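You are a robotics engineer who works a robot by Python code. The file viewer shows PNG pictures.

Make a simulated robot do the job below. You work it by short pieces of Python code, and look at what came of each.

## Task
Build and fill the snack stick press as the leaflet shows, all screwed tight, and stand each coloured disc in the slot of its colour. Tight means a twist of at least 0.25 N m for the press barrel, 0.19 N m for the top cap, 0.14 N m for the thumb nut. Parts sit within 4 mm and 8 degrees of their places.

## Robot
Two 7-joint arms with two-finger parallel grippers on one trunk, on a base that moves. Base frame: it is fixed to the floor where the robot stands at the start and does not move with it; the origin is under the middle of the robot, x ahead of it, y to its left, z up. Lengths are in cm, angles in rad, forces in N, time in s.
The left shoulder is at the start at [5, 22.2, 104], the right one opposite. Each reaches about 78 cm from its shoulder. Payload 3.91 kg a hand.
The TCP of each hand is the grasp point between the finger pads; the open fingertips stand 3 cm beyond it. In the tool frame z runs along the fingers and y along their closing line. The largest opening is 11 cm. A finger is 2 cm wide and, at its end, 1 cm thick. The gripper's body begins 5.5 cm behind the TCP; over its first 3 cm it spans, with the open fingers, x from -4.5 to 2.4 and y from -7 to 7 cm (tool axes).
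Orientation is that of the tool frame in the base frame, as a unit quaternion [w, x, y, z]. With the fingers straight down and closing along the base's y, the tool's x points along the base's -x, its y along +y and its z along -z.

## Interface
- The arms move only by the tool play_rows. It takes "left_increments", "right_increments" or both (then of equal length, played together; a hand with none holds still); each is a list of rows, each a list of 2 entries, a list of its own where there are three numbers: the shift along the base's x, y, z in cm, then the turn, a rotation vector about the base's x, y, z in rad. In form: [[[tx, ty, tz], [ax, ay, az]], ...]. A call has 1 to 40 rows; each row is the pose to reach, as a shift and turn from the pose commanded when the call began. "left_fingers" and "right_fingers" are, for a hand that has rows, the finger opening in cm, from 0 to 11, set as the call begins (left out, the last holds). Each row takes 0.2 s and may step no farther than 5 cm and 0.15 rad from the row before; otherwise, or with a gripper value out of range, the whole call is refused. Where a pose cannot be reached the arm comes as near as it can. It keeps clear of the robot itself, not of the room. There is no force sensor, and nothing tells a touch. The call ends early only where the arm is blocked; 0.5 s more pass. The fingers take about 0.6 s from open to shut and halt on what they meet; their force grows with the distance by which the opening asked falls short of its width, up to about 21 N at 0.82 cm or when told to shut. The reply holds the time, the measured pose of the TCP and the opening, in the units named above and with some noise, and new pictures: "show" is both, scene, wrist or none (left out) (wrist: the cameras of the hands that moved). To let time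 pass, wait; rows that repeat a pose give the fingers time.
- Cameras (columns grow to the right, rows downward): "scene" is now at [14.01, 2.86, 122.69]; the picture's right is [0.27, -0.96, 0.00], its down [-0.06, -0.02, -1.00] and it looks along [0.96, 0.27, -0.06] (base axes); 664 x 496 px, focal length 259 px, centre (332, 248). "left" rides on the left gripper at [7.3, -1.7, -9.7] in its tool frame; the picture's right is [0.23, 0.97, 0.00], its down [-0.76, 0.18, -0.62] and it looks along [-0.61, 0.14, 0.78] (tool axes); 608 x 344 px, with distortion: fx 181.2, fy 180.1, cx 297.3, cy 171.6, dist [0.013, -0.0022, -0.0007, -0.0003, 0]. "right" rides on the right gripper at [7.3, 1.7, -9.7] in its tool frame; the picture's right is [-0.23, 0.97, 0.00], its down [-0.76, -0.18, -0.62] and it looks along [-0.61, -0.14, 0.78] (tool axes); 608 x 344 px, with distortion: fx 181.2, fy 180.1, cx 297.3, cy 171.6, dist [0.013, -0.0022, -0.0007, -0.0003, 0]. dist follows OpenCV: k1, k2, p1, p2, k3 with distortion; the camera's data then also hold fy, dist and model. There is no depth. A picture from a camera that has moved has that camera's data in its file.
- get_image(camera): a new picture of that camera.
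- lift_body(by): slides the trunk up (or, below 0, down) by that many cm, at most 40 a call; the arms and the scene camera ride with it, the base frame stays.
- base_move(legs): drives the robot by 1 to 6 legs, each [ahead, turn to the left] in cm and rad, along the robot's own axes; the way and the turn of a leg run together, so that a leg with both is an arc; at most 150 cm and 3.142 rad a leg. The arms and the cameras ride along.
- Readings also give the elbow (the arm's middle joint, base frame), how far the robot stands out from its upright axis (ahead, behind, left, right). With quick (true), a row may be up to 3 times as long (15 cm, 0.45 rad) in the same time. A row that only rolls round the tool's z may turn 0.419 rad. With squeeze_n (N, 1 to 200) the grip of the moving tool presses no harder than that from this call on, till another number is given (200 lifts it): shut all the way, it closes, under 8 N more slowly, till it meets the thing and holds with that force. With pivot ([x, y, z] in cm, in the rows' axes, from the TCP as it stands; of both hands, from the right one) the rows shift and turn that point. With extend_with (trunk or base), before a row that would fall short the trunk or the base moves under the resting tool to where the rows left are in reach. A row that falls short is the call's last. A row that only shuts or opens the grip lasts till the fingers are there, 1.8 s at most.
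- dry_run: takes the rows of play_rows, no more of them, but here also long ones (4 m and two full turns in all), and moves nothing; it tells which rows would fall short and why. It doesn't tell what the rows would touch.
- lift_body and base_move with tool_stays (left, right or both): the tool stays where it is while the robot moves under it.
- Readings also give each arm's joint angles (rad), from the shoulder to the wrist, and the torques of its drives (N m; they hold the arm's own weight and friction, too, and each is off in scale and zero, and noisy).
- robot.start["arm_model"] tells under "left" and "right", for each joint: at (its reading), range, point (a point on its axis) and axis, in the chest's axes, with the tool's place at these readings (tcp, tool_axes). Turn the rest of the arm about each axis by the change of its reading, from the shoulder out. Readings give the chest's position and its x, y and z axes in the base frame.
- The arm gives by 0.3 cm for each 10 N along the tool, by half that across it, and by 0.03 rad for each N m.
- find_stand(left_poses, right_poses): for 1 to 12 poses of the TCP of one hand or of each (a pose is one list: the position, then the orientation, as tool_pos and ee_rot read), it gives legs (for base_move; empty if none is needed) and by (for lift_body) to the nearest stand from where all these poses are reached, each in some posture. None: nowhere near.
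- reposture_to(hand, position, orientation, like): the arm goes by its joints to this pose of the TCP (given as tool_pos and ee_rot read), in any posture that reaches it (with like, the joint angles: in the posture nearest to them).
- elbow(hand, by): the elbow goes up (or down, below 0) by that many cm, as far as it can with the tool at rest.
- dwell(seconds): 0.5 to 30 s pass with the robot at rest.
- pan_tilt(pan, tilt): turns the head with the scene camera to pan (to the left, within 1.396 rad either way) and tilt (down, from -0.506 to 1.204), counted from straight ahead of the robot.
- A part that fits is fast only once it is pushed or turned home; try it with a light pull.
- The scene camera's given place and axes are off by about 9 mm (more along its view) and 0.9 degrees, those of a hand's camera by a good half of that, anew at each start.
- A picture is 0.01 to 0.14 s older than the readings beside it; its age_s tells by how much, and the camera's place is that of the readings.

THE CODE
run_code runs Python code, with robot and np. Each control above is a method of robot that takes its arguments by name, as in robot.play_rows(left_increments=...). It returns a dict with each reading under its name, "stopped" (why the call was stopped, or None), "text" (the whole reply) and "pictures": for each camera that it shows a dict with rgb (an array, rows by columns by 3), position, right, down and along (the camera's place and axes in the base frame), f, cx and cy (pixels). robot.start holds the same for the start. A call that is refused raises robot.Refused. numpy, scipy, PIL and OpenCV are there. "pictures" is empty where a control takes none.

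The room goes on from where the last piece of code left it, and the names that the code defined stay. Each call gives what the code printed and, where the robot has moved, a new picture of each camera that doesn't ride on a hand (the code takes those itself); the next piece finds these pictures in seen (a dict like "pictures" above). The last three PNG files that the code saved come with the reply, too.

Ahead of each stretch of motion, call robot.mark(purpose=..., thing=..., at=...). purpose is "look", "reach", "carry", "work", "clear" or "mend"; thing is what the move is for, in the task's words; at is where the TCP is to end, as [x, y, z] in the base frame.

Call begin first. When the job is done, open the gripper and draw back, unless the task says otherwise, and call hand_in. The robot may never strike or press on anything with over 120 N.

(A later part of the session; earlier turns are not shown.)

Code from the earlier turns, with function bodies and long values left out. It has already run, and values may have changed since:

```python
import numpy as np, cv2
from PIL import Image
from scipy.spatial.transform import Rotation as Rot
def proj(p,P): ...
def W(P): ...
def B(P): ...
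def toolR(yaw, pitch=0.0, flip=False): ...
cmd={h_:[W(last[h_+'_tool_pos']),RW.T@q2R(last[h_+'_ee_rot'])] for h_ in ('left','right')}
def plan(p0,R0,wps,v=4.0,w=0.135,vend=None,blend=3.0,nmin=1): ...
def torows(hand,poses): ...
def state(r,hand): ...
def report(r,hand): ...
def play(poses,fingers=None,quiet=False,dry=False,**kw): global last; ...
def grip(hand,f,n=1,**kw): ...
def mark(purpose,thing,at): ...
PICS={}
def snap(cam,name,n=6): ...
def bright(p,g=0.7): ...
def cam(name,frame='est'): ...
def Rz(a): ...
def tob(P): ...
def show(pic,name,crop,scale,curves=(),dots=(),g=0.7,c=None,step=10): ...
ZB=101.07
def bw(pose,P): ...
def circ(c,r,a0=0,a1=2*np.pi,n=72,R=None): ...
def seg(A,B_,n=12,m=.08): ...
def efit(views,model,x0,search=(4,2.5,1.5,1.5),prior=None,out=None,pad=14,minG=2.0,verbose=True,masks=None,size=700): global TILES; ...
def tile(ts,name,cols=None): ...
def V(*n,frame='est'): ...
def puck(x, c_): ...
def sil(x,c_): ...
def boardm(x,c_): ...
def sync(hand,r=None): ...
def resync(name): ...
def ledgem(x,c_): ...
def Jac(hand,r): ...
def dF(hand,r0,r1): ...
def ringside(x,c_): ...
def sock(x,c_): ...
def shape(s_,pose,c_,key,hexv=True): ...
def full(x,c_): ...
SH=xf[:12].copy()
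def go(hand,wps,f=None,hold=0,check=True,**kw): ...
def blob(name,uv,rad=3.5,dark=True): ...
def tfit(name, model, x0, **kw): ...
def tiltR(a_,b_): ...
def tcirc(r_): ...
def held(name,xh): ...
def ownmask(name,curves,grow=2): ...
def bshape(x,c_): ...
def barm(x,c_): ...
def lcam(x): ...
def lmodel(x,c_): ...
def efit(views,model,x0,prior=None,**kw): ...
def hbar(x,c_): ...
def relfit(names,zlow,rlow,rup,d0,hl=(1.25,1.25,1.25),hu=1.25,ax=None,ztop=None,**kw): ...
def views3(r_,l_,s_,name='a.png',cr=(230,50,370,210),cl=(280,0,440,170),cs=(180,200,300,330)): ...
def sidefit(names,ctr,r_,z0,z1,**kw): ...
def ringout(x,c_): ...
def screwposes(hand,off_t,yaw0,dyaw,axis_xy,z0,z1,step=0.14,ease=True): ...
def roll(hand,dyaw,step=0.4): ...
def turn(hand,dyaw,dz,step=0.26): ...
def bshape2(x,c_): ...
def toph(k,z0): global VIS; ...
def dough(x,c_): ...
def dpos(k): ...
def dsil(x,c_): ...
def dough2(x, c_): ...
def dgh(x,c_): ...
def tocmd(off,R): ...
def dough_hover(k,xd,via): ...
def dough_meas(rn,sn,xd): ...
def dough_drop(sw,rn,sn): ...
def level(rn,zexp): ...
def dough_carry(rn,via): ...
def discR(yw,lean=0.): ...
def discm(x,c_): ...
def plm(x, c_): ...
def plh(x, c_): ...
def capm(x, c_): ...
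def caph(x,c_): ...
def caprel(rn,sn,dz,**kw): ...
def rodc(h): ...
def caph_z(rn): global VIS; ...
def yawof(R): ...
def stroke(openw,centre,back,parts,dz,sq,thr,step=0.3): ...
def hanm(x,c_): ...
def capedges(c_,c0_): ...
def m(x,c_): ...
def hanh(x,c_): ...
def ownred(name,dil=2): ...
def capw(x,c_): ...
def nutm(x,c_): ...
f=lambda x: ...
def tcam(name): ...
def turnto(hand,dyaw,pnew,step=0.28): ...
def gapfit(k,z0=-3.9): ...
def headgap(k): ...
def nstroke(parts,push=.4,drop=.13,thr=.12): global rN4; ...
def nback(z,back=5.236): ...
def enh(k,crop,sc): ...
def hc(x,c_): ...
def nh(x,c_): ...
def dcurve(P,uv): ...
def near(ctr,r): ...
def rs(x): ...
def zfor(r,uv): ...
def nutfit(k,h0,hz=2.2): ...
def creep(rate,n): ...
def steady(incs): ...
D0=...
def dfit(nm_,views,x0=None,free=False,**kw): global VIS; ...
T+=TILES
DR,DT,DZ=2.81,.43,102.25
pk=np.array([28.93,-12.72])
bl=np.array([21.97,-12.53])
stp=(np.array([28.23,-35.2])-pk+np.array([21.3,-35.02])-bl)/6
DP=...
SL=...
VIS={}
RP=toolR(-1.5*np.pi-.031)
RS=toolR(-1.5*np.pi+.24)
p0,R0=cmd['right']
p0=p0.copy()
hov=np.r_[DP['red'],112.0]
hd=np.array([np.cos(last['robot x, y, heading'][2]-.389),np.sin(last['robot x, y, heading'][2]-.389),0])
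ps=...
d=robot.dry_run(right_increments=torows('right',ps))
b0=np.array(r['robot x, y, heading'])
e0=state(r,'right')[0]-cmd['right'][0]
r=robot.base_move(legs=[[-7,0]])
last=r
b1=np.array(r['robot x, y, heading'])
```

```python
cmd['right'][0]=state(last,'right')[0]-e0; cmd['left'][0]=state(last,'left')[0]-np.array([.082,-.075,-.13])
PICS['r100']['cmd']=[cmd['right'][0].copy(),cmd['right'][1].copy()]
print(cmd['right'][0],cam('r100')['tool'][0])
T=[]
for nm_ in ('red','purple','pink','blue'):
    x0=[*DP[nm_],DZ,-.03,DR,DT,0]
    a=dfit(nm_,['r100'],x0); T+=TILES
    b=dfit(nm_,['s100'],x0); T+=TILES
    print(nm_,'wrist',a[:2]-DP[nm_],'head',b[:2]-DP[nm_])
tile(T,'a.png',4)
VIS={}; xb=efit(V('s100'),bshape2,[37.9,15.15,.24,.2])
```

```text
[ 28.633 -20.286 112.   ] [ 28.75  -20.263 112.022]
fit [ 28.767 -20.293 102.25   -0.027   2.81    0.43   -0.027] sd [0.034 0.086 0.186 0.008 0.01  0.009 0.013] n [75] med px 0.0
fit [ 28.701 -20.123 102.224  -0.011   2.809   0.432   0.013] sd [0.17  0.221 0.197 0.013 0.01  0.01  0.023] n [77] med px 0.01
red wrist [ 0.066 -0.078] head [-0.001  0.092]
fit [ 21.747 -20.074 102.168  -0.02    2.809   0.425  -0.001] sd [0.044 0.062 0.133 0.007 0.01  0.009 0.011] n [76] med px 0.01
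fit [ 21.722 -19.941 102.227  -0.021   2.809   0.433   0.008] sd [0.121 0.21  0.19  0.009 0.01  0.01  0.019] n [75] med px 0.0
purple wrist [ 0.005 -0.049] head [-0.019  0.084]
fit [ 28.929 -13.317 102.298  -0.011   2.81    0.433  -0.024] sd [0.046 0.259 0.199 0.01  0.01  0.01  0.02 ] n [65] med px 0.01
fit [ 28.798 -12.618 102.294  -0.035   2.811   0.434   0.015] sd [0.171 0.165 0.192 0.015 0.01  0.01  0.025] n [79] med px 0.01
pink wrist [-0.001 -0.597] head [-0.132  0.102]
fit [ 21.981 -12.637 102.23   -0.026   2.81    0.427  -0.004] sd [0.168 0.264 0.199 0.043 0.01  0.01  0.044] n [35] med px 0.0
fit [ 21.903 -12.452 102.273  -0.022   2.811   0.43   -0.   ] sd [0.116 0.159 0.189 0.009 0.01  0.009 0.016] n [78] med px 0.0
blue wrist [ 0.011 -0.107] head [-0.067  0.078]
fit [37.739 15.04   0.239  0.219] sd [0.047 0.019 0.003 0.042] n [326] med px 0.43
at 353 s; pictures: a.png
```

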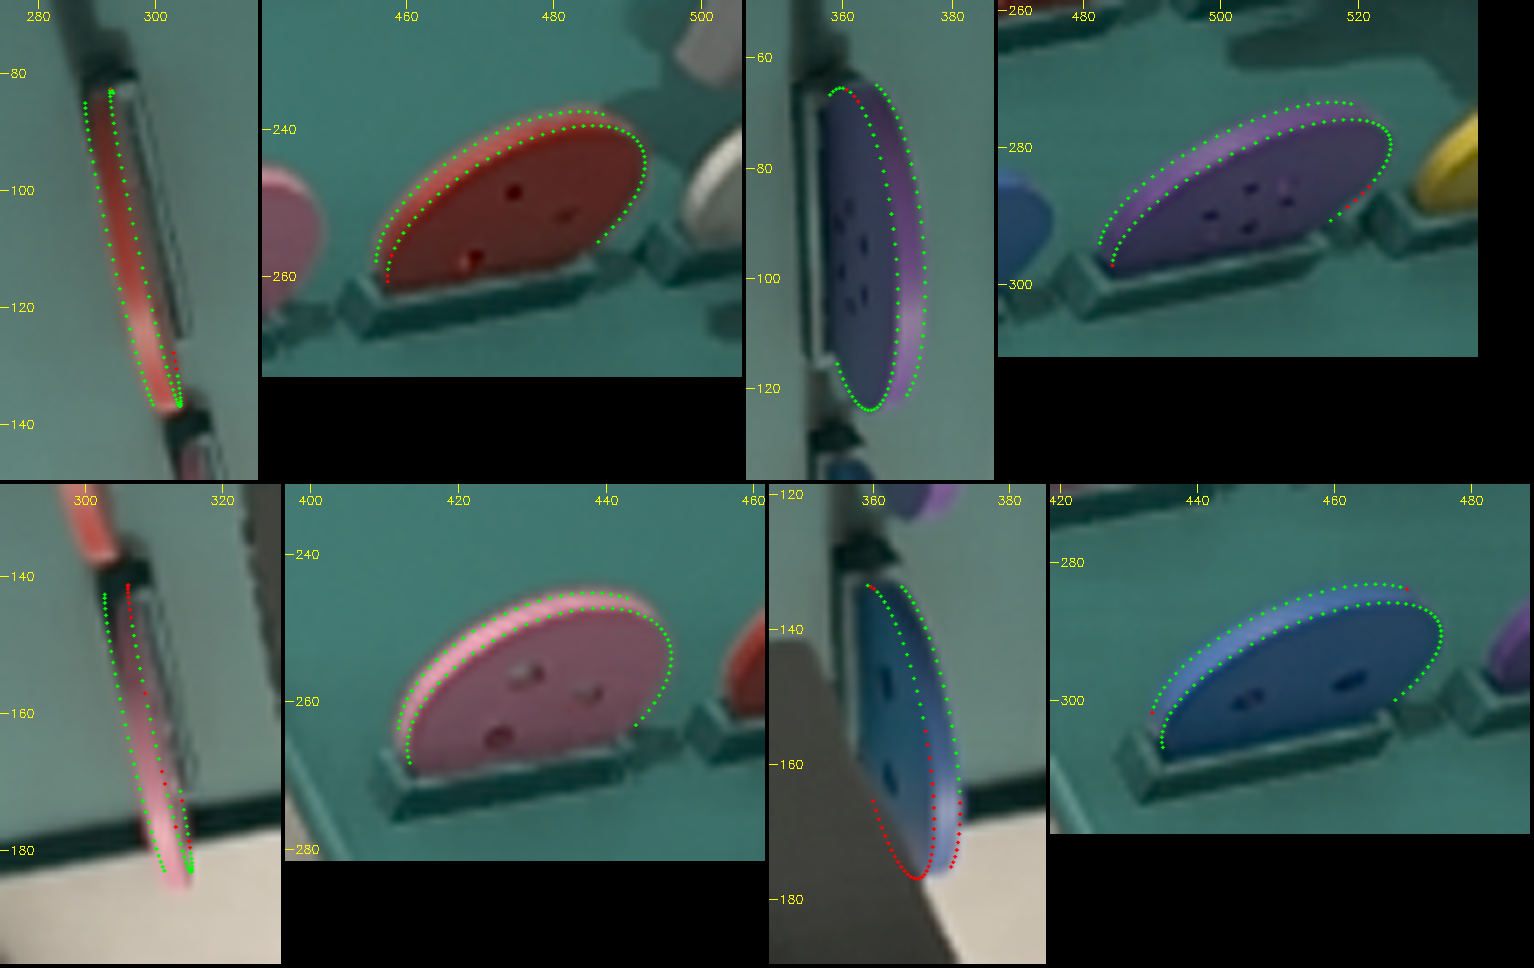

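```python
BP2=np.array([37.83,15.08,.241,.18]); ZSL=ZB+.18+1.19
ZP=105.55; ZHOV=109.15
def slotxy(nm_,pose=None): return bw((BP2 if pose is None else pose)[:3],[*SL[nm_],0])[:2]
def carry(nm_,apex=112.0,off=(0,0)):
    p0,R0=cmd['right']; p0=p0.copy(); s_=np.r_[slotxy(nm_)+off,ZHOV]; RS=toolR(-1.5*np.pi+BP2[2])
    mark('carry',nm_+' disc',np.r_[s_[:2],107.35])
    top=np.array([p0[0],p0[1],apex]); 
    wps=[(top,R0,2.5),(np.r_[s_[:2],max(apex,ZHOV+2)],RS,2.5),(s_,RS)]
    return go('right',wps,vend=.25)
def look(nm_,tag):
    snap('right','r'+tag); snap('scene','s'+tag)
    return
r=go('right',[(np.r_[DP['red']+[-.03,-.03],ZP],RP)],f=2.2,v=2.5)
r=grip('right',0,squeeze_n=200); rD0=r; snap('right','r101')
assert .25<r['right_gripper_width']<.6
rD1=carry('red'); look('red','102')
tile([show('r101',None,(240,60,360,200),6,g=.6),show('r102',None,(240,50,360,190),6,g=.6)],'a.png')
show('s102','b.png',(250,160,370,280),7,g=.6);
```

```text
right t=354.0 pos [ 28.696 -20.192 105.41 ] err [ 0.024  0.053 -0.14 ] rerr(mrad) [-0.  4.  2.] grip 2.26 elbow [  7.607 -39.712 127.46 ] 
   q [2.164, 1.279, -2.175, 2.135, -1.449, 1.461, 2.416] tau [6.89, -4.74, 4.96, -0.82, -0.08, -0.06, 0.03] chest z 122.77 
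right t=354.5 pos [ 28.677 -20.184 105.41 ] err [ 0.006  0.061 -0.14 ] rerr(mrad) [-0.  4.  2.] grip 0.33 elbow [  7.607 -39.712 127.46 ] 
   q [2.164, 1.278, -2.175, 2.135, -1.449, 1.461, 2.416] tau [7.34, -4.41, 5.05, -1.17, -0.06, -0.03, -0.02] chest z 122.77 
right t=357.1 pos [ 34.658   4.664 109.2  ] err [0.095 0.005 0.05 ] rerr(mrad) [-4. -1.  0.] grip 0.33 elbow [ 24.023 -21.335 134.27 ] 
   q [2.019, 0.405, -1.941, 1.758, -1.192, 1.332, 2.578] tau [11.68, 0.94, 5.13, -2.18, -0.03, -0.04, -0.05] chest z 122.79
at 357 s; pictures: scene, a.png, b.png
```

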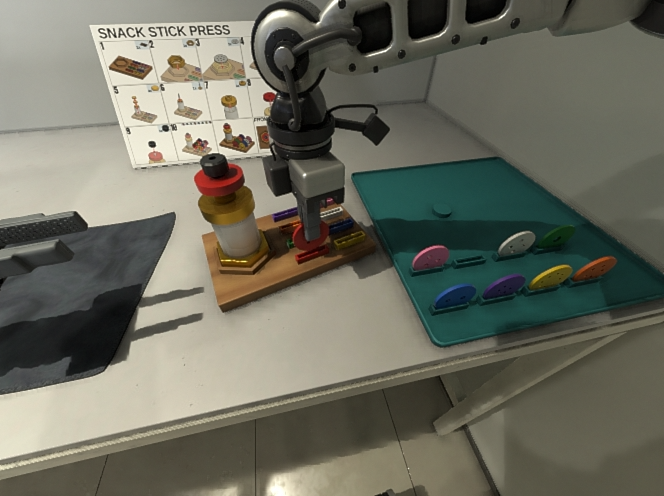

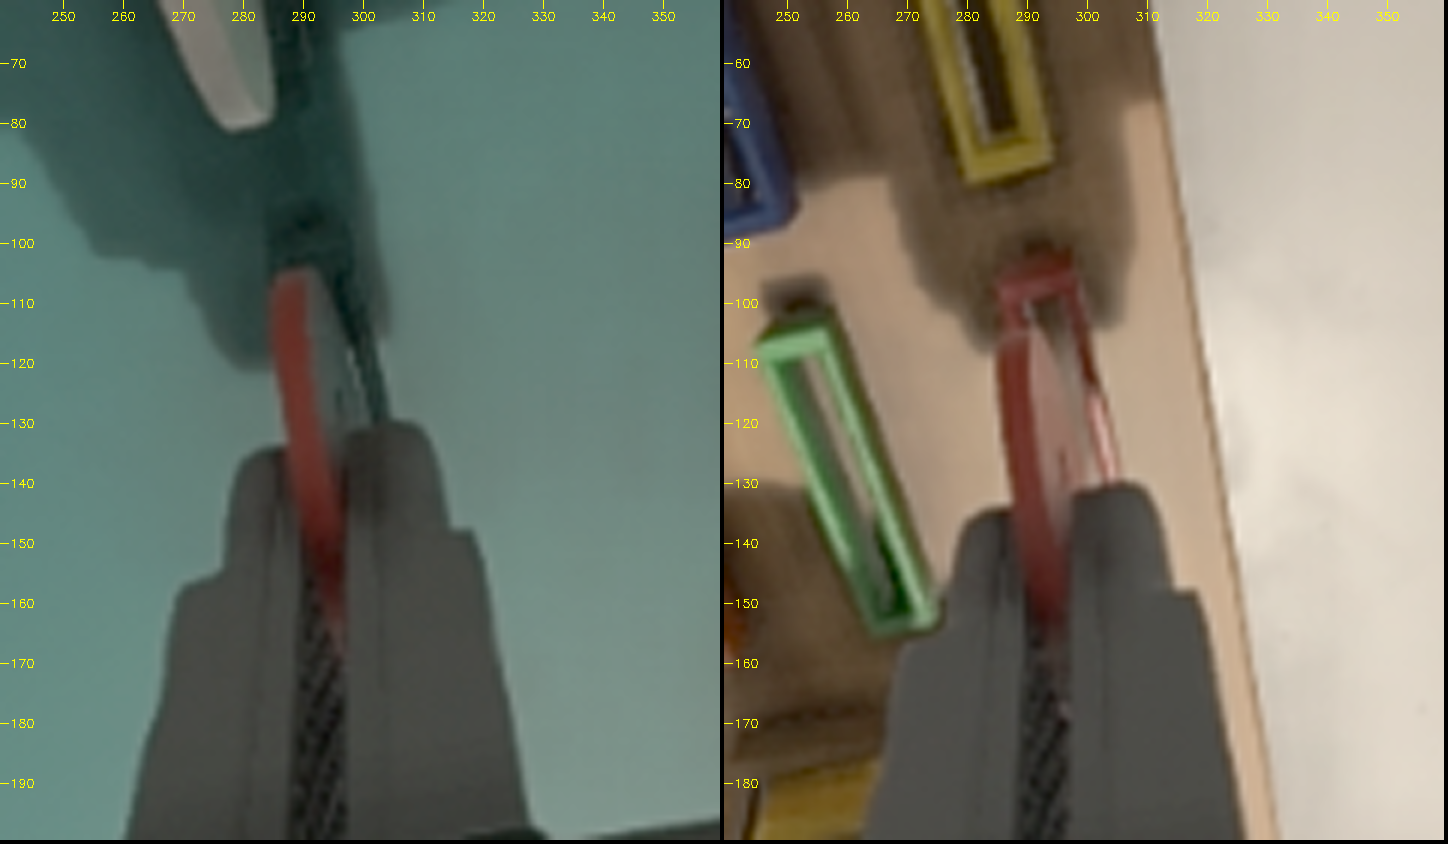

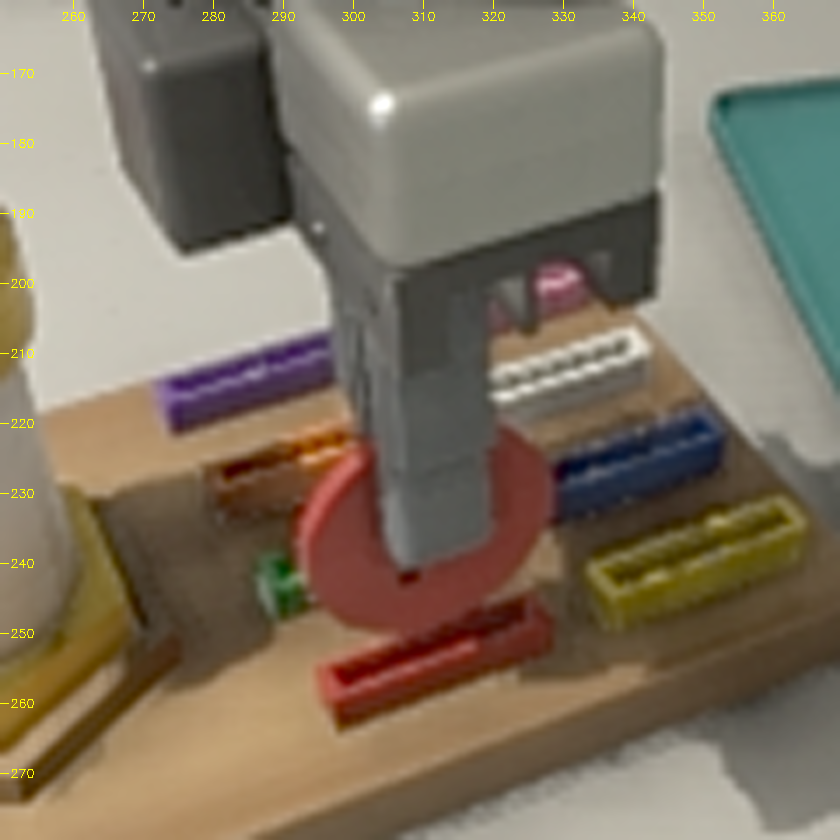

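```python
def rect(pose,cx,cy,w,l,z,n=14):
    q=bw(pose[:3],[[cx-w/2,cy+l/2,z],[cx-w/2,cy-l/2,z],[cx+w/2,cy-l/2,z],[cx+w/2,cy+l/2,z]])
    return [seg(q[e],q[(e+1)%4],n if e%2==0 else 3,.15) for e in range(4)]
def silh(name,ctr,R,pad=.12):
    c_=cam(name); P=np.vstack([circ(np.array(ctr)+s_*R[:,2]*(DT/2+pad),DR+pad,R=R)[0] for s_ in (-1,1)])
    m=np.zeros(PICS[name]['rgb'].shape[:2],np.uint8); ok=(P-c_['position'])@c_['along']>1
    if ok.all(): cv2.fillConvexPoly(m,cv2.convexHull(proj(c_,P).round().astype(np.int32)),1)
    return m
def heldm(x,c_):
    # in the hand frame: x along the disc, y across, z up; x=[x,y,z,lean,yaw,t]
    R=Rz(x[4])@Rot.from_euler('x',np.pi/2+x[3]).as_matrix(); c0=np.array(x[:3]); n_=R[:,2]
    s_=np.sign(n_@(c_['position']-c0))
    return [circ(c0+s_*n_*x[5]/2,DR,-1.25,1.0,36,R),circ(c0-s_*n_*x[5]/2,DR,-.75,1.0,30,R)]
xd0=tfit('r101',heldm,[0,0,-3.2,0,0,.43],prior=lambda x:[x[3]/.004,x[4]/.004,(x[2]+3.18)/.05],search=(3,2,1.5),size=600); T=TILES[:]
xd1=tfit('r102',heldm,xd0,prior=lambda x:[x[3]/.004,x[4]/.004,(x[2]+3.18)/.05],search=(3,2,1.5),size=600); T+=TILES
SW=[1.149,5.372,.6,4.8]
def slotsm(names,sw=None):
    def m(x,c_):
        s_=sw if sw is not None else x[4:8]; L_=[]
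        for nm_ in names:
            L_+=rect(x,*SL[nm_],s_[0],s_[1],x[3])+rect(x,*SL[nm_],s_[2],s_[3],x[3])
        return L_
    return m
def heldpose(name,xd):
    tp,tR=cam(name)['tool']; return held(name,xd),np.stack([tR[:,0],-tR[:,2],tR[:,1]],1)
mk=silh('r102',*heldpose('r102',xd1))
xs_=efit(V('r102'),slotsm(['red','green','yellow','blue']),[*BP2[:3],ZSL]+SW,masks=[mk],search=(3,2,1.5,1),size=1000); T+=TILES
tile(T,'a.png')
def offs(name,nm_,xd,xs):
    c0=held(name,xd); tR=cam(name)['tool'][1]; bot=c0+tR[:,2]*DR
    d_=Rz(-xs[2])@(bot-np.r_[slotxy(nm_,xs),xs[3]]); yw=np.arctan2(tR[1,1],tR[0,1])
    print('disc bottom vs slot (across, along, up)',d_,'yaw err',round((yw-xs[2]+np.pi/2)%np.pi-np.pi/2,3),'tcp-cmd',cam(name)['tool'][0]-cmd['right'][0]); return d_
offs('r102','red',xd1,xs_);
```

```text
fit [ 0.092 -0.007 -3.176 -0.005  0.002  0.387] sd [0.04  0.027 0.1   0.006 0.008 0.027] n [52] med px 0.01
fit [ 0.111 -0.005 -3.18  -0.    -0.     0.374] sd [0.041 0.024 0.1   0.005 0.008 0.021] n [53] med px 0.0
fit [ 37.904  15.157   0.238 102.515   1.154   5.346   0.752   4.771] sd [0.033 0.014 0.002 0.053 0.016 0.036 0.024 0.032] n [179] med px 0.11
disc bottom vs slot (across, along, up) [ 0.065 -0.217  0.71 ] yaw err 0.003 tcp-cmd [0.128 0.018 0.065]
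at 357 s; pictures: a.png
```

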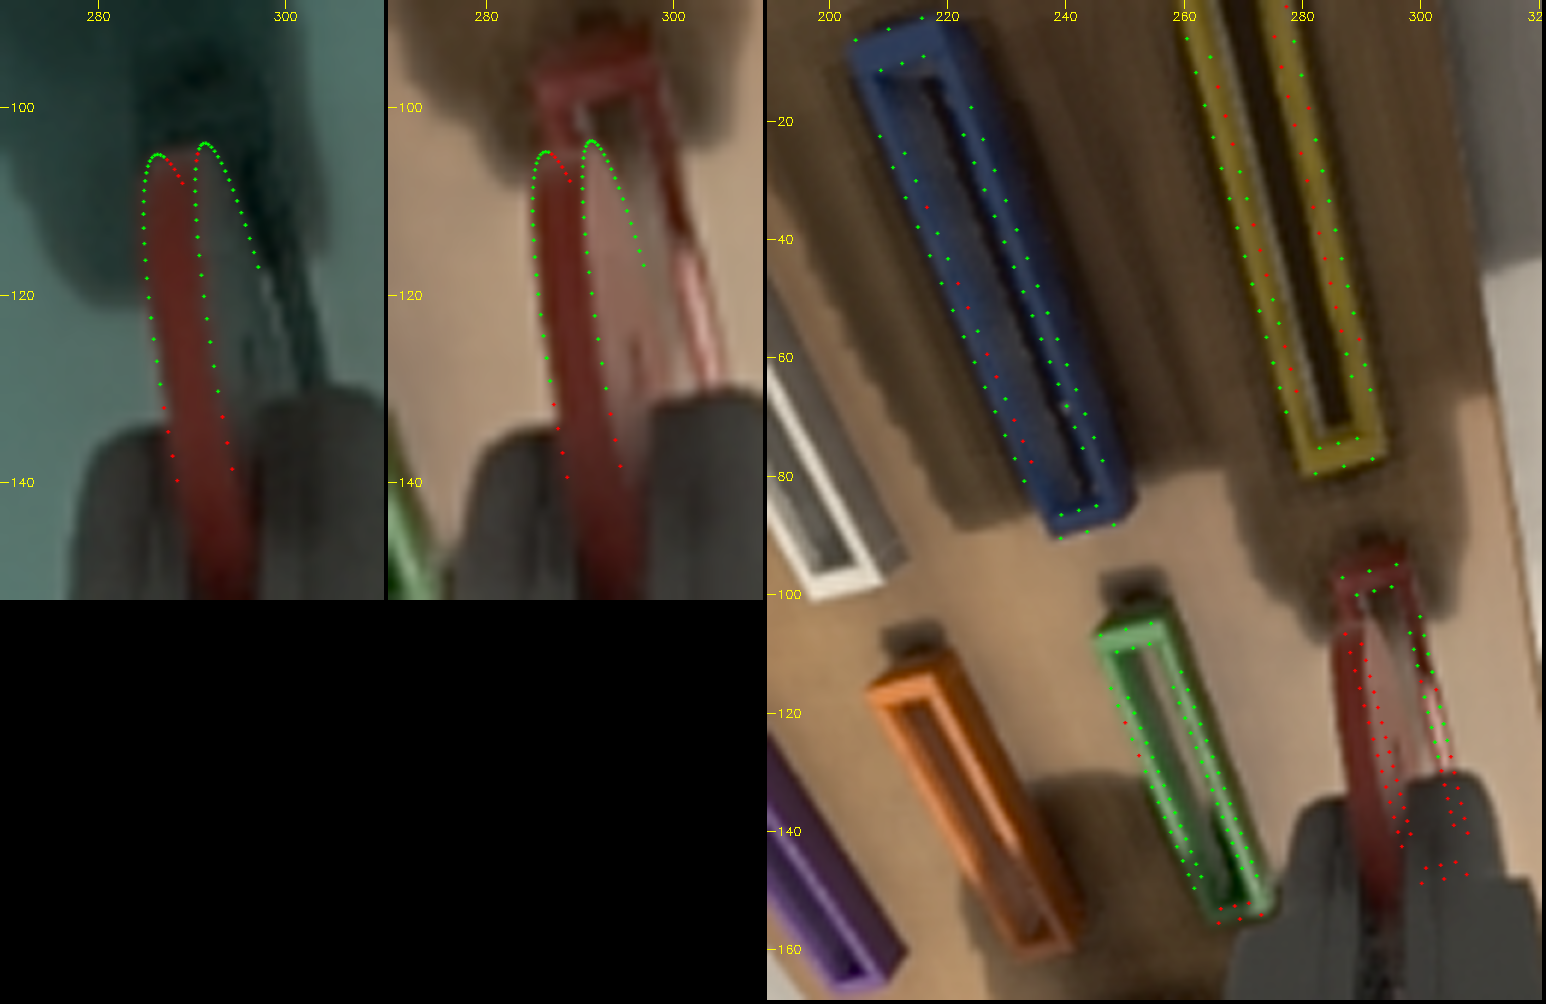

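```python
def insert(nm_,d_,xs,r0):
    p0,R0=cmd['right']; c_=Rz(xs[2])@np.array([-d_[0],-d_[1],0]); p1=p0+c_
    z=p0[2]-d_[2]-1.19-.08
    r=go('right',[(p1-[0,0,d_[2]-.25],R0,.2),(np.r_[p1[:2],z],R0)],v=.6,vend=.4); f=dF('right',r0,r); return r,f
d_=offs('r102','red',xd1,xs_)
r,f=insert('red',d_,xs_,rD1); look('red','103')
tile([show('r103',None,(240,60,360,200),6,g=.6),show('s103',None,(260,170,370,280),7.6,g=.6)],'a.png')
```

```text
disc bottom vs slot (across, along, up) [ 0.065 -0.217  0.71 ] yaw err 0.003 tcp-cmd [0.128 0.018 0.065]
right t=358.6 pos [ 34.534   4.704 107.3  ] err [ 0.086 -0.15   0.13 ] rerr(mrad) [-7. -1.  3.] grip 0.33 elbow [ 24.128 -21.    133.68 ] 
   q [1.99, 0.393, -1.96, 1.768, -1.225, 1.3, 2.597] tau [9.95, -0.64, 4.53, -2.13, 0.08, -0.5, -0.03] chest z 122.8 
   force by hand (N) [ 0.9  3.3 -4.6] torque [-0.15  0.12 -0.02]
at 359 s; pictures: scene, a.png
```

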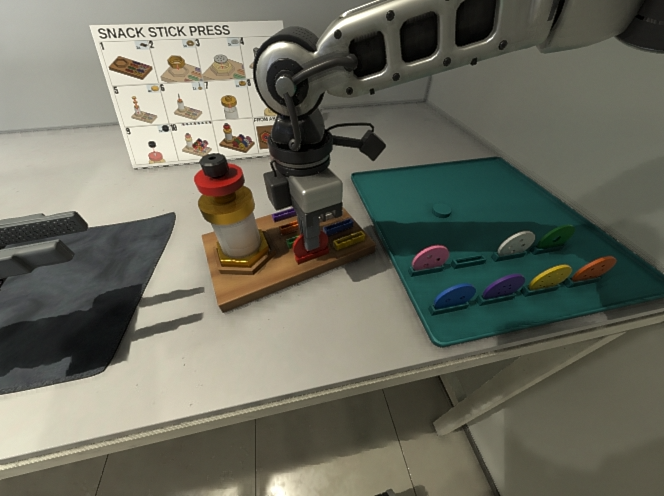

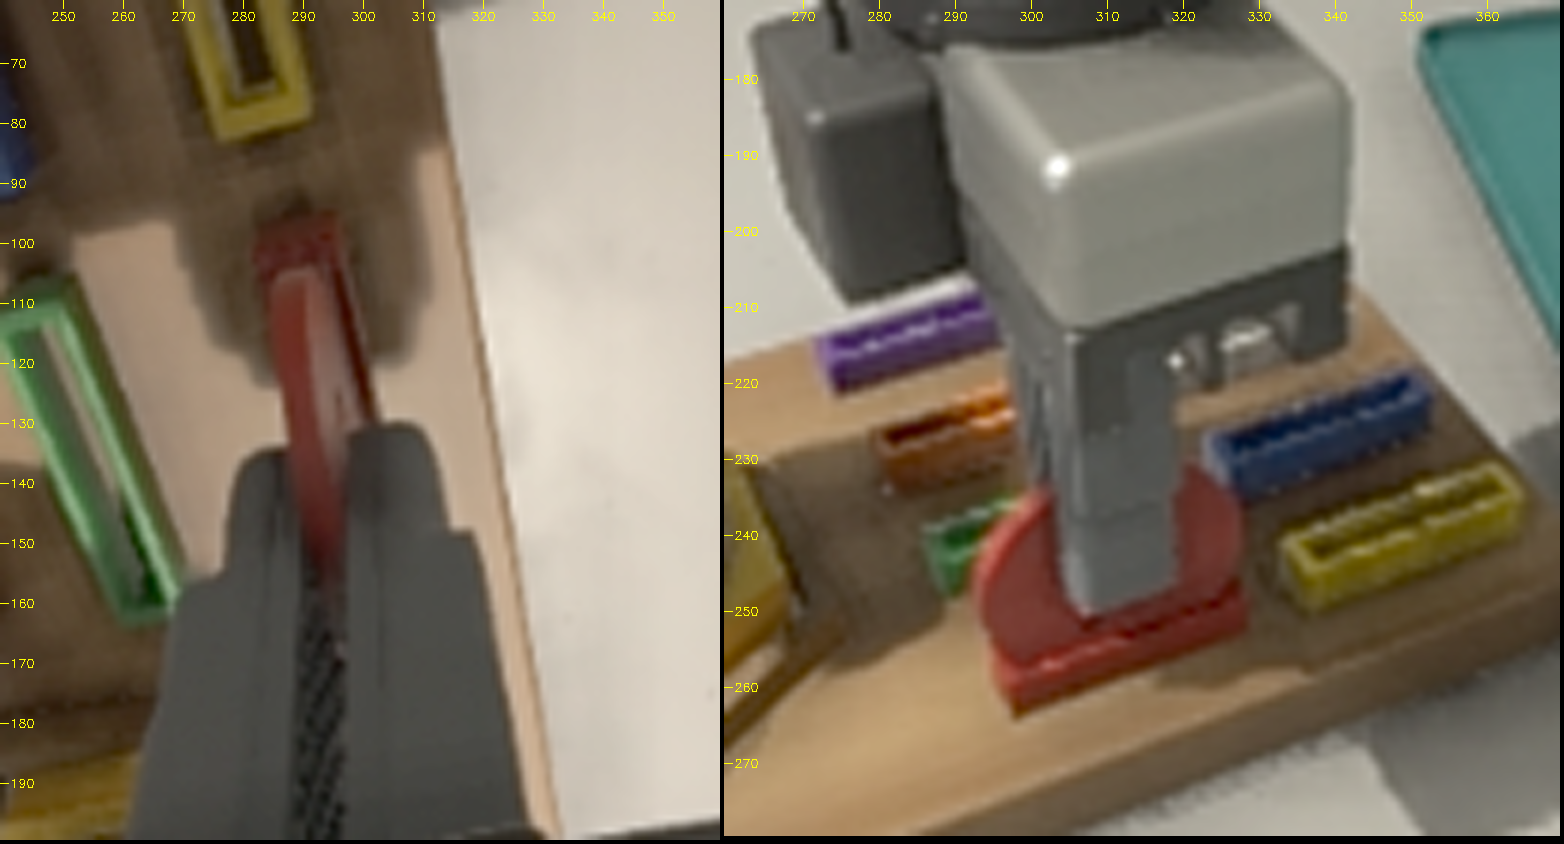

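```python
SW=list(xs_[4:8]); XS=xs_[:4].copy(); BP2[:3]=[37.83,15.13,.239]; placed=[]
def fetch(nm_,apex=111.0):
    p0,R0=cmd['right']; p0=p0.copy(); pp=np.r_[DP[nm_]+[-.03,-.03],ZP]
    mark('reach',nm_+' disc',pp)
    p1=p0+[0,0,.12]
    ps=[(p1,R0)]+plan(p1,R0,[(np.r_[p0[:2],apex+.8],R0,2.2),(np.r_[pp[:2],apex],RP,2.4),(pp,RP)],vend=.25)
    d=robot.dry_run(right_increments=torows('right',ps)); assert 'every row' in d['text'],d['text']
    r=play({'right':ps},{'right':2.0}); assert not r['stopped']
    assert np.abs(state(r,'right')[0]-pp).max()<.4
    r=grip('right',0,squeeze_n=200,quiet=True); print('grip',r['right_gripper_width']); assert .25<r['right_gripper_width']<.6
    return r
def placedpose(nm_,xs): return np.r_[slotxy(nm_,xs),xs[3]-1.19+DR],discR(xs[2])
def measure(nm_,tag,zpick,names=None):
    k='r'+tag; z0=DZ-zpick
    xd=tfit(k,heldm,[0.05,0,z0,0,0,.39],prior=lambda x:[x[3]/.004,x[4]/.004,(x[2]-z0)/.03,(x[5]-.385)/.02,x[1]/.03],search=(3,2,1.5),size=600); T=TILES[:]
    mk=silh(k,*heldpose(k,xd))
    for q in placed: mk|=silh(k,*placedpose(q,XS),pad=.2)
    c_=cam(k)
    names=names or [q for q in SL if abs(SL[q][0]-SL[nm_][0])<4]
    xs=efit(V(k),slotsm(names,SW),XS,masks=[mk],prior=lambda x:[(x[2]-XS[2])/.01,(x[3]-XS[3])/.1],search=(3.5,2,1.5,1),size=900); T+=TILES
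    tile(T,'a.png'); return xd,xs,offs(k,nm_,xd,xs)
placed.append('red')
r=fetch('green'); zpick=state(r,'right')[0][2]
rD1=carry('green',apex=112.3); look('green','104')
xd,xs,d_=measure('green','104',zpick)
show('s104','b.png',(240,150,380,290),6,g=.6);
```

```text
right t=362.2 pos [ 28.325 -35.203 105.44 ] err [ 0.11   0.032 -0.11 ] rerr(mrad) [2. 4. 7.] grip 2.05 elbow [  0.072 -41.616 122.71 ] 
   q [2.152, 1.59, -2.087, 1.862, -1.56, 1.637, 1.888] tau [5.5, -5.48, 5.64, -0.25, -0.1, -0.04, -0.06] chest z 122.78 
grip 0.34
right t=366.2 pos [ 38.174   5.622 109.39 ] err [-0.031  0.014  0.24 ] rerr(mrad) [ 3. -0.  3.] grip 0.33 elbow [ 24.868 -19.326 132.76 ] 
   q [1.965, 0.34, -1.913, 1.576, -1.19, 1.377, 2.48] tau [12.79, 0.2, 5.06, -2.98, 0.03, 0.05, -0.08] chest z 122.64 
fit [ 0.071  0.013 -3.199  0.001  0.     0.383] sd [0.037 0.021 0.06  0.006 0.007 0.019] n [53] med px 0.0
fit [ 37.876  15.049   0.239 102.458] sd [0.027 0.013 0.002 0.028] n [216] med px 0.01
disc bottom vs slot (across, along, up) [-0.009 -0.002  0.862] yaw err 0.001 tcp-cmd [ 0.018 -0.034  0.179]
at 366 s; pictures: scene, a.png, b.png
```

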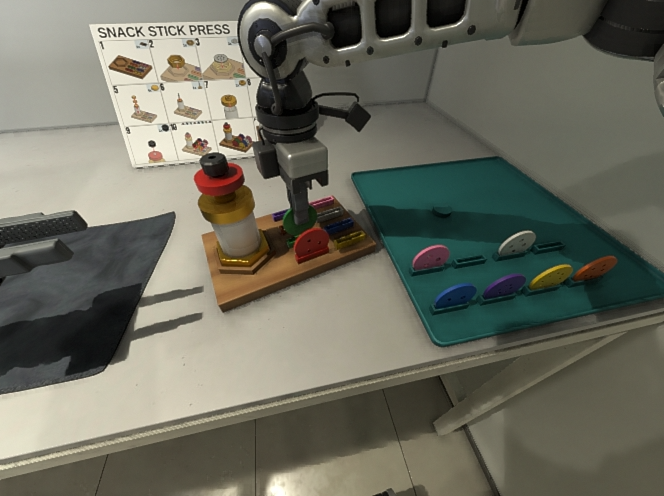

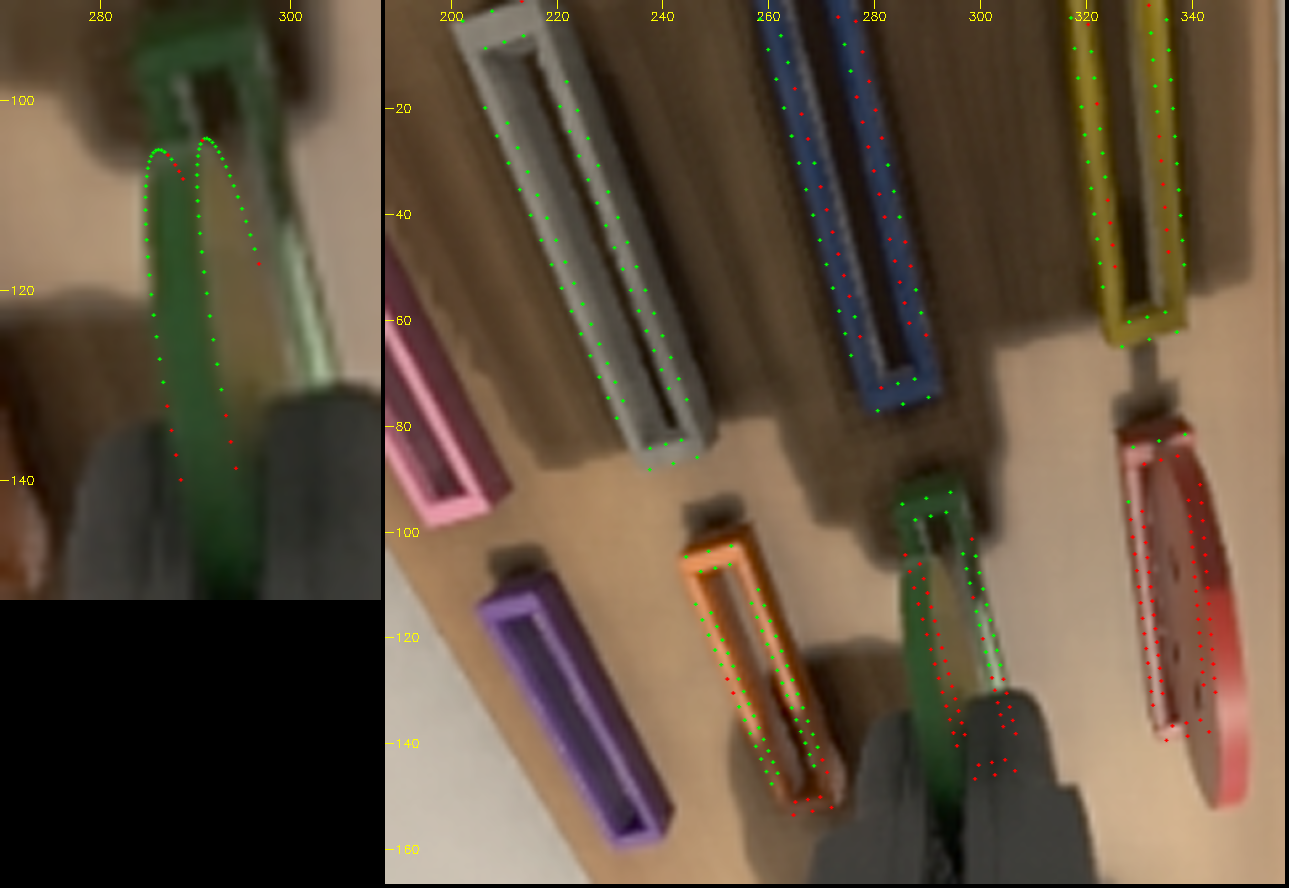

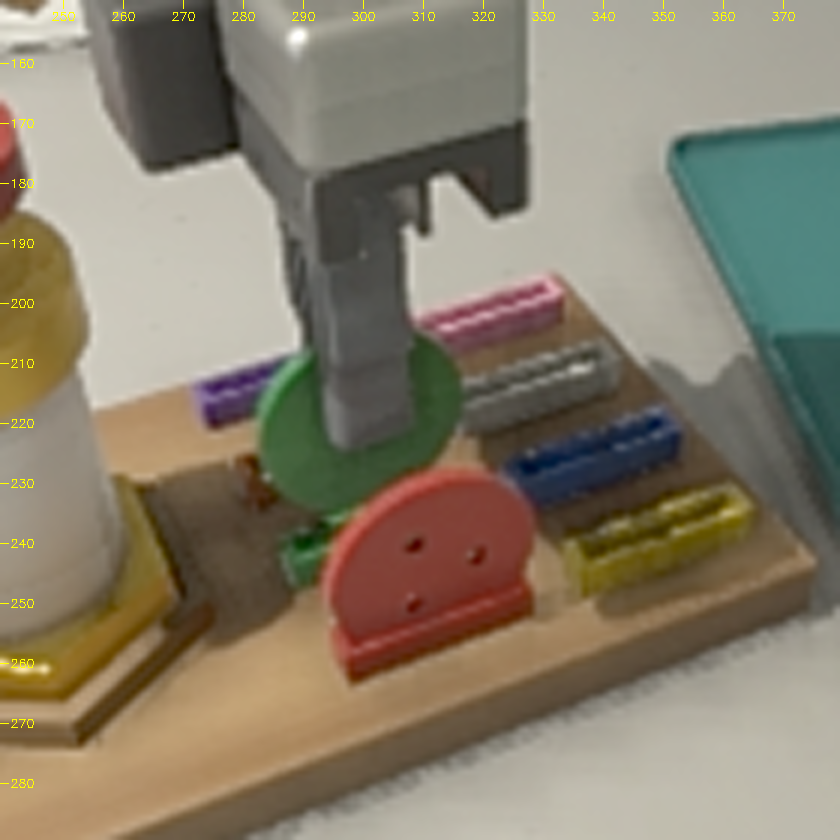

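```python
def insert(nm_,d_,xs,r0,k):
    p0,R0=cmd['right']; c_=Rz(xs[2])@np.array([-d_[0],-d_[1]*.8,0]); p1=p0+c_
    z=cam(k)['tool'][0][2]-d_[2]-1.19-.12
    r=go('right',[(p1-[0,0,max(d_[2]-.3,.1)],R0,.2),(np.r_[p1[:2],z],R0)],v=.7,vend=.4); f=dF('right',r0,r)
    ok=state(r,'right')[0][2]<z+.36 and abs(f[2])<11
    print('seated' if ok else 'NOT SEATED'); return ok
from scipy.spatial import cKDTree
def discpts(ctr,R): return np.vstack([circ(ctr,r_,R=R,n=int(8+14*r_))[0] for r_ in (2.81,2.1,1.4,.7)])
def clearance(ps,nm_,holding,op=.4):
    ob=[discpts(*placedpose(q,XS)) if q in placed else discpts(np.r_[DP[q],DZ],discR(-.03)) for q in SL if q!=nm_ and not (not holding and placed and q==placed[-1])]
    tr=cKDTree(np.vstack(ob)); loc=[[x_,s_*(op/2+t_),z_] for x_ in (-1,0,1) for s_ in (-1,1) for t_ in (0,1) for z_ in (3,2,1,0)]
    loc=np.array(loc,float)
    if holding: loc=np.vstack([loc,discpts([0,0,3.2],Rot.from_euler('x',np.pi/2).as_matrix())])
    P=[cmd['right']]+list(ps); m=99
    for (a,Ra),(b,Rb) in zip(P[:-1],P[1:]):
        for t_ in np.linspace(0,1,6): m=min(m,tr.query(a+(b-a)*t_+loc@Rb.T)[0].min())
    return m-.4
def carry(nm_,a0=111.9,a1=113.9):
    p0,R0=cmd['right']; p0=p0.copy(); s_=np.r_[slotxy(nm_),ZHOV]; RS=toolR(-1.5*np.pi+BP2[2])
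    for a0_,a1_ in ((109.6,111.2),(110.5,112),(112,111.5),(112.3,112.5),(112.5,114.2),(113.5,115.)):
        wps=[(np.r_[p0[:2],a0_],R0,2.2),(np.r_[s_[:2],a1_],RS,2.2),(s_,RS)]
        cl=clearance(plan(p0,R0,wps,vend=.25),nm_,True)
        if cl>1.0: break
    print('apex',a0_,a1_,'clearance',round(cl,2)); assert cl>.9
    mark('carry',nm_+' disc',np.r_[s_[:2],107.3])
    return go('right',wps,vend=.25)
def fetch(nm_):
    p0,R0=cmd['right']; p0=p0.copy(); pp=np.r_[DP[nm_]+[-.05,-.03],ZP]
    p1=p0+[0,0,.12]
    ps=[(p1,R0)]+plan(p1,R0,[(np.r_[p0[:2],112.0],R0,2.0),(np.r_[pp[:2],111.],RP,2.4),(pp,RP)],vend=.25)
    cl=clearance(ps,nm_,False,2.0); print('clearance',round(cl,2)); assert cl>.9
    d=robot.dry_run(right_increments=torows('right',ps)); assert 'every row' in d['text'],d['text']
    mark('reach',nm_+' disc',pp)
    r=play({'right':ps},{'right':2.0}); assert not r['stopped']
    assert np.abs(state(r,'right')[0]-pp).max()<.4
    r=grip('right',0,squeeze_n=200,quiet=True); print('grip',r['right_gripper_width']); assert .25<r['right_gripper_width']<.6
    return r
def nextdisc(cur,curtag,nxt,tag):
    global xd,xs,d_,rD1,zpick
    ok=insert(cur,d_,xs,rD1,'r'+curtag); snap('right','r'+curtag+'b'); snap('scene','s'+curtag+'b')
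    T=[show('r'+curtag+'b',None,(240,60,360,200),4,g=.6),show('s'+curtag+'b',None,(240,150,380,290),4,g=.6)]
    if ok:
        placed.append(cur)
        if nxt:
            r=fetch(nxt); zpick=state(r,'right')[0][2]
            rD1=carry(nxt); look(nxt,tag); xd,xs,d_=measure(nxt,tag,zpick); T.append(show('s'+tag,None,(240,150,380,290),4,g=.6))
    tile(T,'b.png')
nextdisc('green','104','orange','105')
```

```text
right t=367.6 pos [ 38.43   5.56 107.33] err [ 0.217 -0.052  0.173] rerr(mrad) [ 3. -0.  3.] grip 0.33 elbow [ 25.54  -19.428 132.15 ] 
   q [1.932, 0.337, -1.932, 1.581, -1.22, 1.344, 2.487] tau [11.34, 0.21, 3.86, -1.76, -0.11, -0.26, -0.01] chest z 122.65 
   force by hand (N) [-0.7  0.6 -5.3] torque [ 0.09 -0.35 -0.06]
seated
clearance 1.14
right t=371.4 pos [ 21.241 -35.109 105.46 ] err [ 0.006 -0.064 -0.09 ] rerr(mrad) [2. 1. 6.] grip 2.04 elbow [ -6.376 -40.973 118.48 ] 
   q [2.162, 1.855, -1.991, 2.094, -1.63, 1.782, 1.881] tau [2.64, -6.37, 4.92, 0.27, -0.08, -0.04, 0.03] chest z 123.05 
grip 0.35
apex 112.5 114.2 clearance 1.52
right t=375.7 pos [ 41.751   6.782 109.2  ] err [-0.126  0.279  0.05 ] rerr(mrad) [0. 0. 3.] grip 0.34 elbow [ 26.443 -17.356 130.89 ] 
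   q [1.864, 0.274, -1.826, 1.381, -1.262, 1.463, 2.4] tau [13.66, 0.9, 5.15, -2.03, -0.02, 0.02, 0.0] chest z 122.79 
fit [ 0.129  0.    -3.211  0.002 -0.     0.382] sd [0.031 0.022 0.059 0.006 0.007 0.019] n [51] med px 0.0
fit [ 37.924  15.22    0.239 102.42 ] sd [0.026 0.017 0.002 0.031] n [203] med px 0.02
disc bottom vs slot (across, along, up) [-0.161  0.078  0.725] yaw err 0.002 tcp-cmd [-0.114  0.259  0.016]
at 376 s; pictures: scene, a.png, b.png
```

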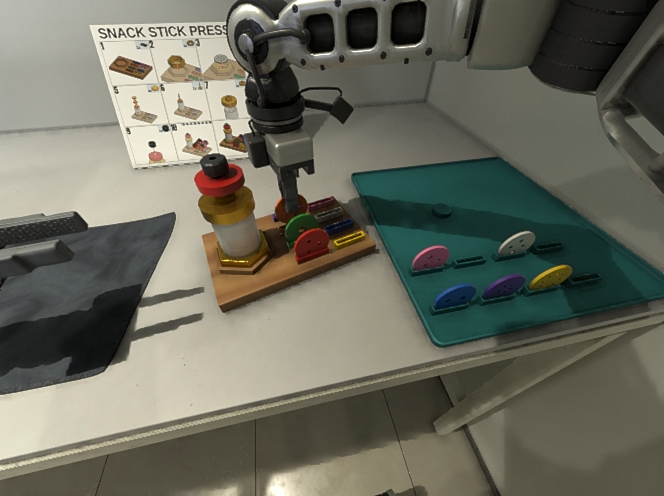

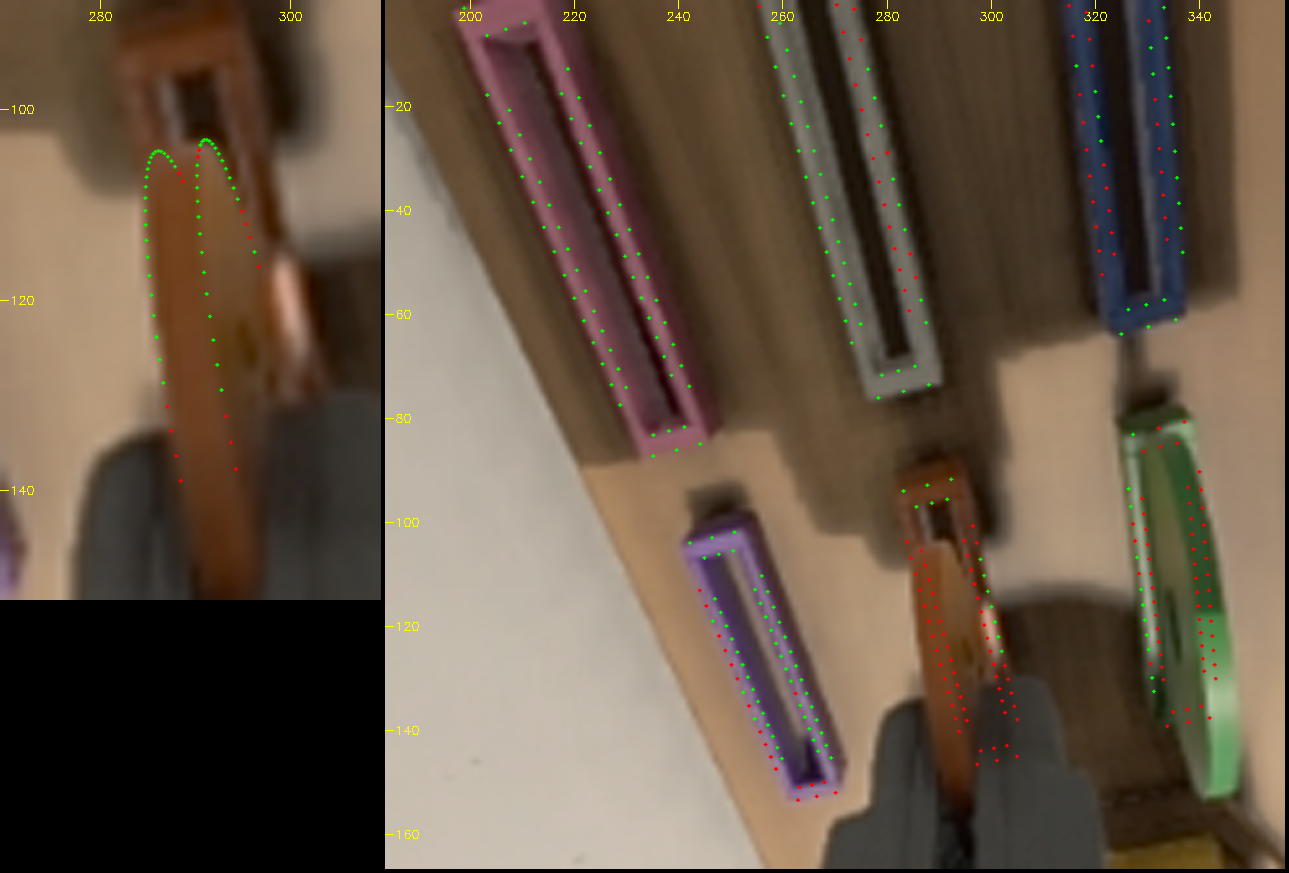

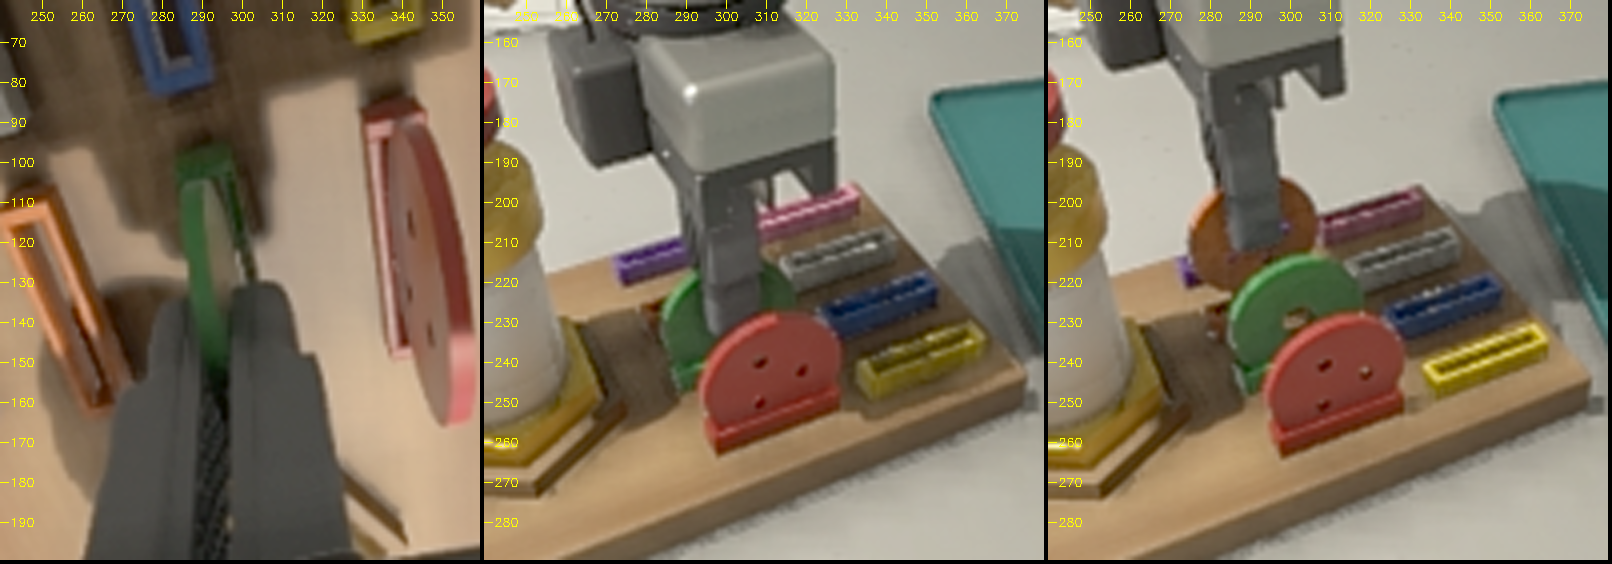

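```python
def insert(nm_,d_,xs,r0,k):
    p0,R0=cmd['right']; c_=Rz(xs[2])@np.array([-d_[0]*.65,-d_[1]*.65,0]); p1=p0+c_
    z=cam(k)['tool'][0][2]-d_[2]-1.19-.10
    r=go('right',[(p1-[0,0,max(d_[2]-.3,.1)],R0,.2),(np.r_[p1[:2],z],R0)],v=.7,vend=.4); f=dF('right',r0,r)
    ok=state(r,'right')[0][2]<z+.36 and abs(f[2])<11
    print('seated' if ok else 'NOT SEATED'); return ok
nextdisc('orange','105','purple','106')
```

```text
right t=376.9 pos [ 41.941   6.585 107.35 ] err [-0.05   0.107  0.199] rerr(mrad) [-3. -3.  3.] grip 0.34 elbow [ 26.384 -17.764 129.71 ] 
   q [1.833, 0.274, -1.841, 1.381, -1.286, 1.431, 2.398] tau [11.45, 0.57, 3.96, -1.71, -0.12, -0.18, -0.01] chest z 122.8 
   force by hand (N) [ 0.8  0.7 -5.1] torque [-0.01 -0.03  0.01]
seated
clearance 1.17
right t=380.2 pos [ 21.566 -20.025 105.45 ] err [-0.125  0.03  -0.1  ] rerr(mrad) [4. 0. 2.] grip 2.04 elbow [  2.254 -41.355 123.89 ] 
   q [2.005, 1.515, -1.95, 2.402, -1.508, 1.59, 2.501] tau [4.44, -3.76, 4.14, -0.46, -0.12, -0.06, 0.03] chest z 122.82 
grip 0.3
apex 112.5 114.2 clearance 1.12
right t=383.9 pos [ 45.701   7.4   109.13 ] err [ 0.161  0.005 -0.02 ] rerr(mrad) [0. 0. 3.] grip 0.3 elbow [ 26.994 -14.404 129.96 ] 
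   q [1.834, 0.171, -1.84, 1.133, -1.241, 1.485, 2.258] tau [14.36, 1.33, 4.66, -1.93, -0.1, -0.06, 0.03] chest z 122.77 
fit [ 0.042  0.024 -3.187  0.     0.002  0.386] sd [0.036 0.02  0.059 0.005 0.007 0.018] n [53] med px 0.0
fit [ 37.933  15.159   0.239 102.461] sd [0.051 0.032 0.004 0.058] n [112] med px 0.01
disc bottom vs slot (across, along, up) [ 0.072 -0.038  0.707] yaw err 0.002 tcp-cmd [0.151 0.038 0.016]
at 384 s; pictures: scene, a.png, b.png
```

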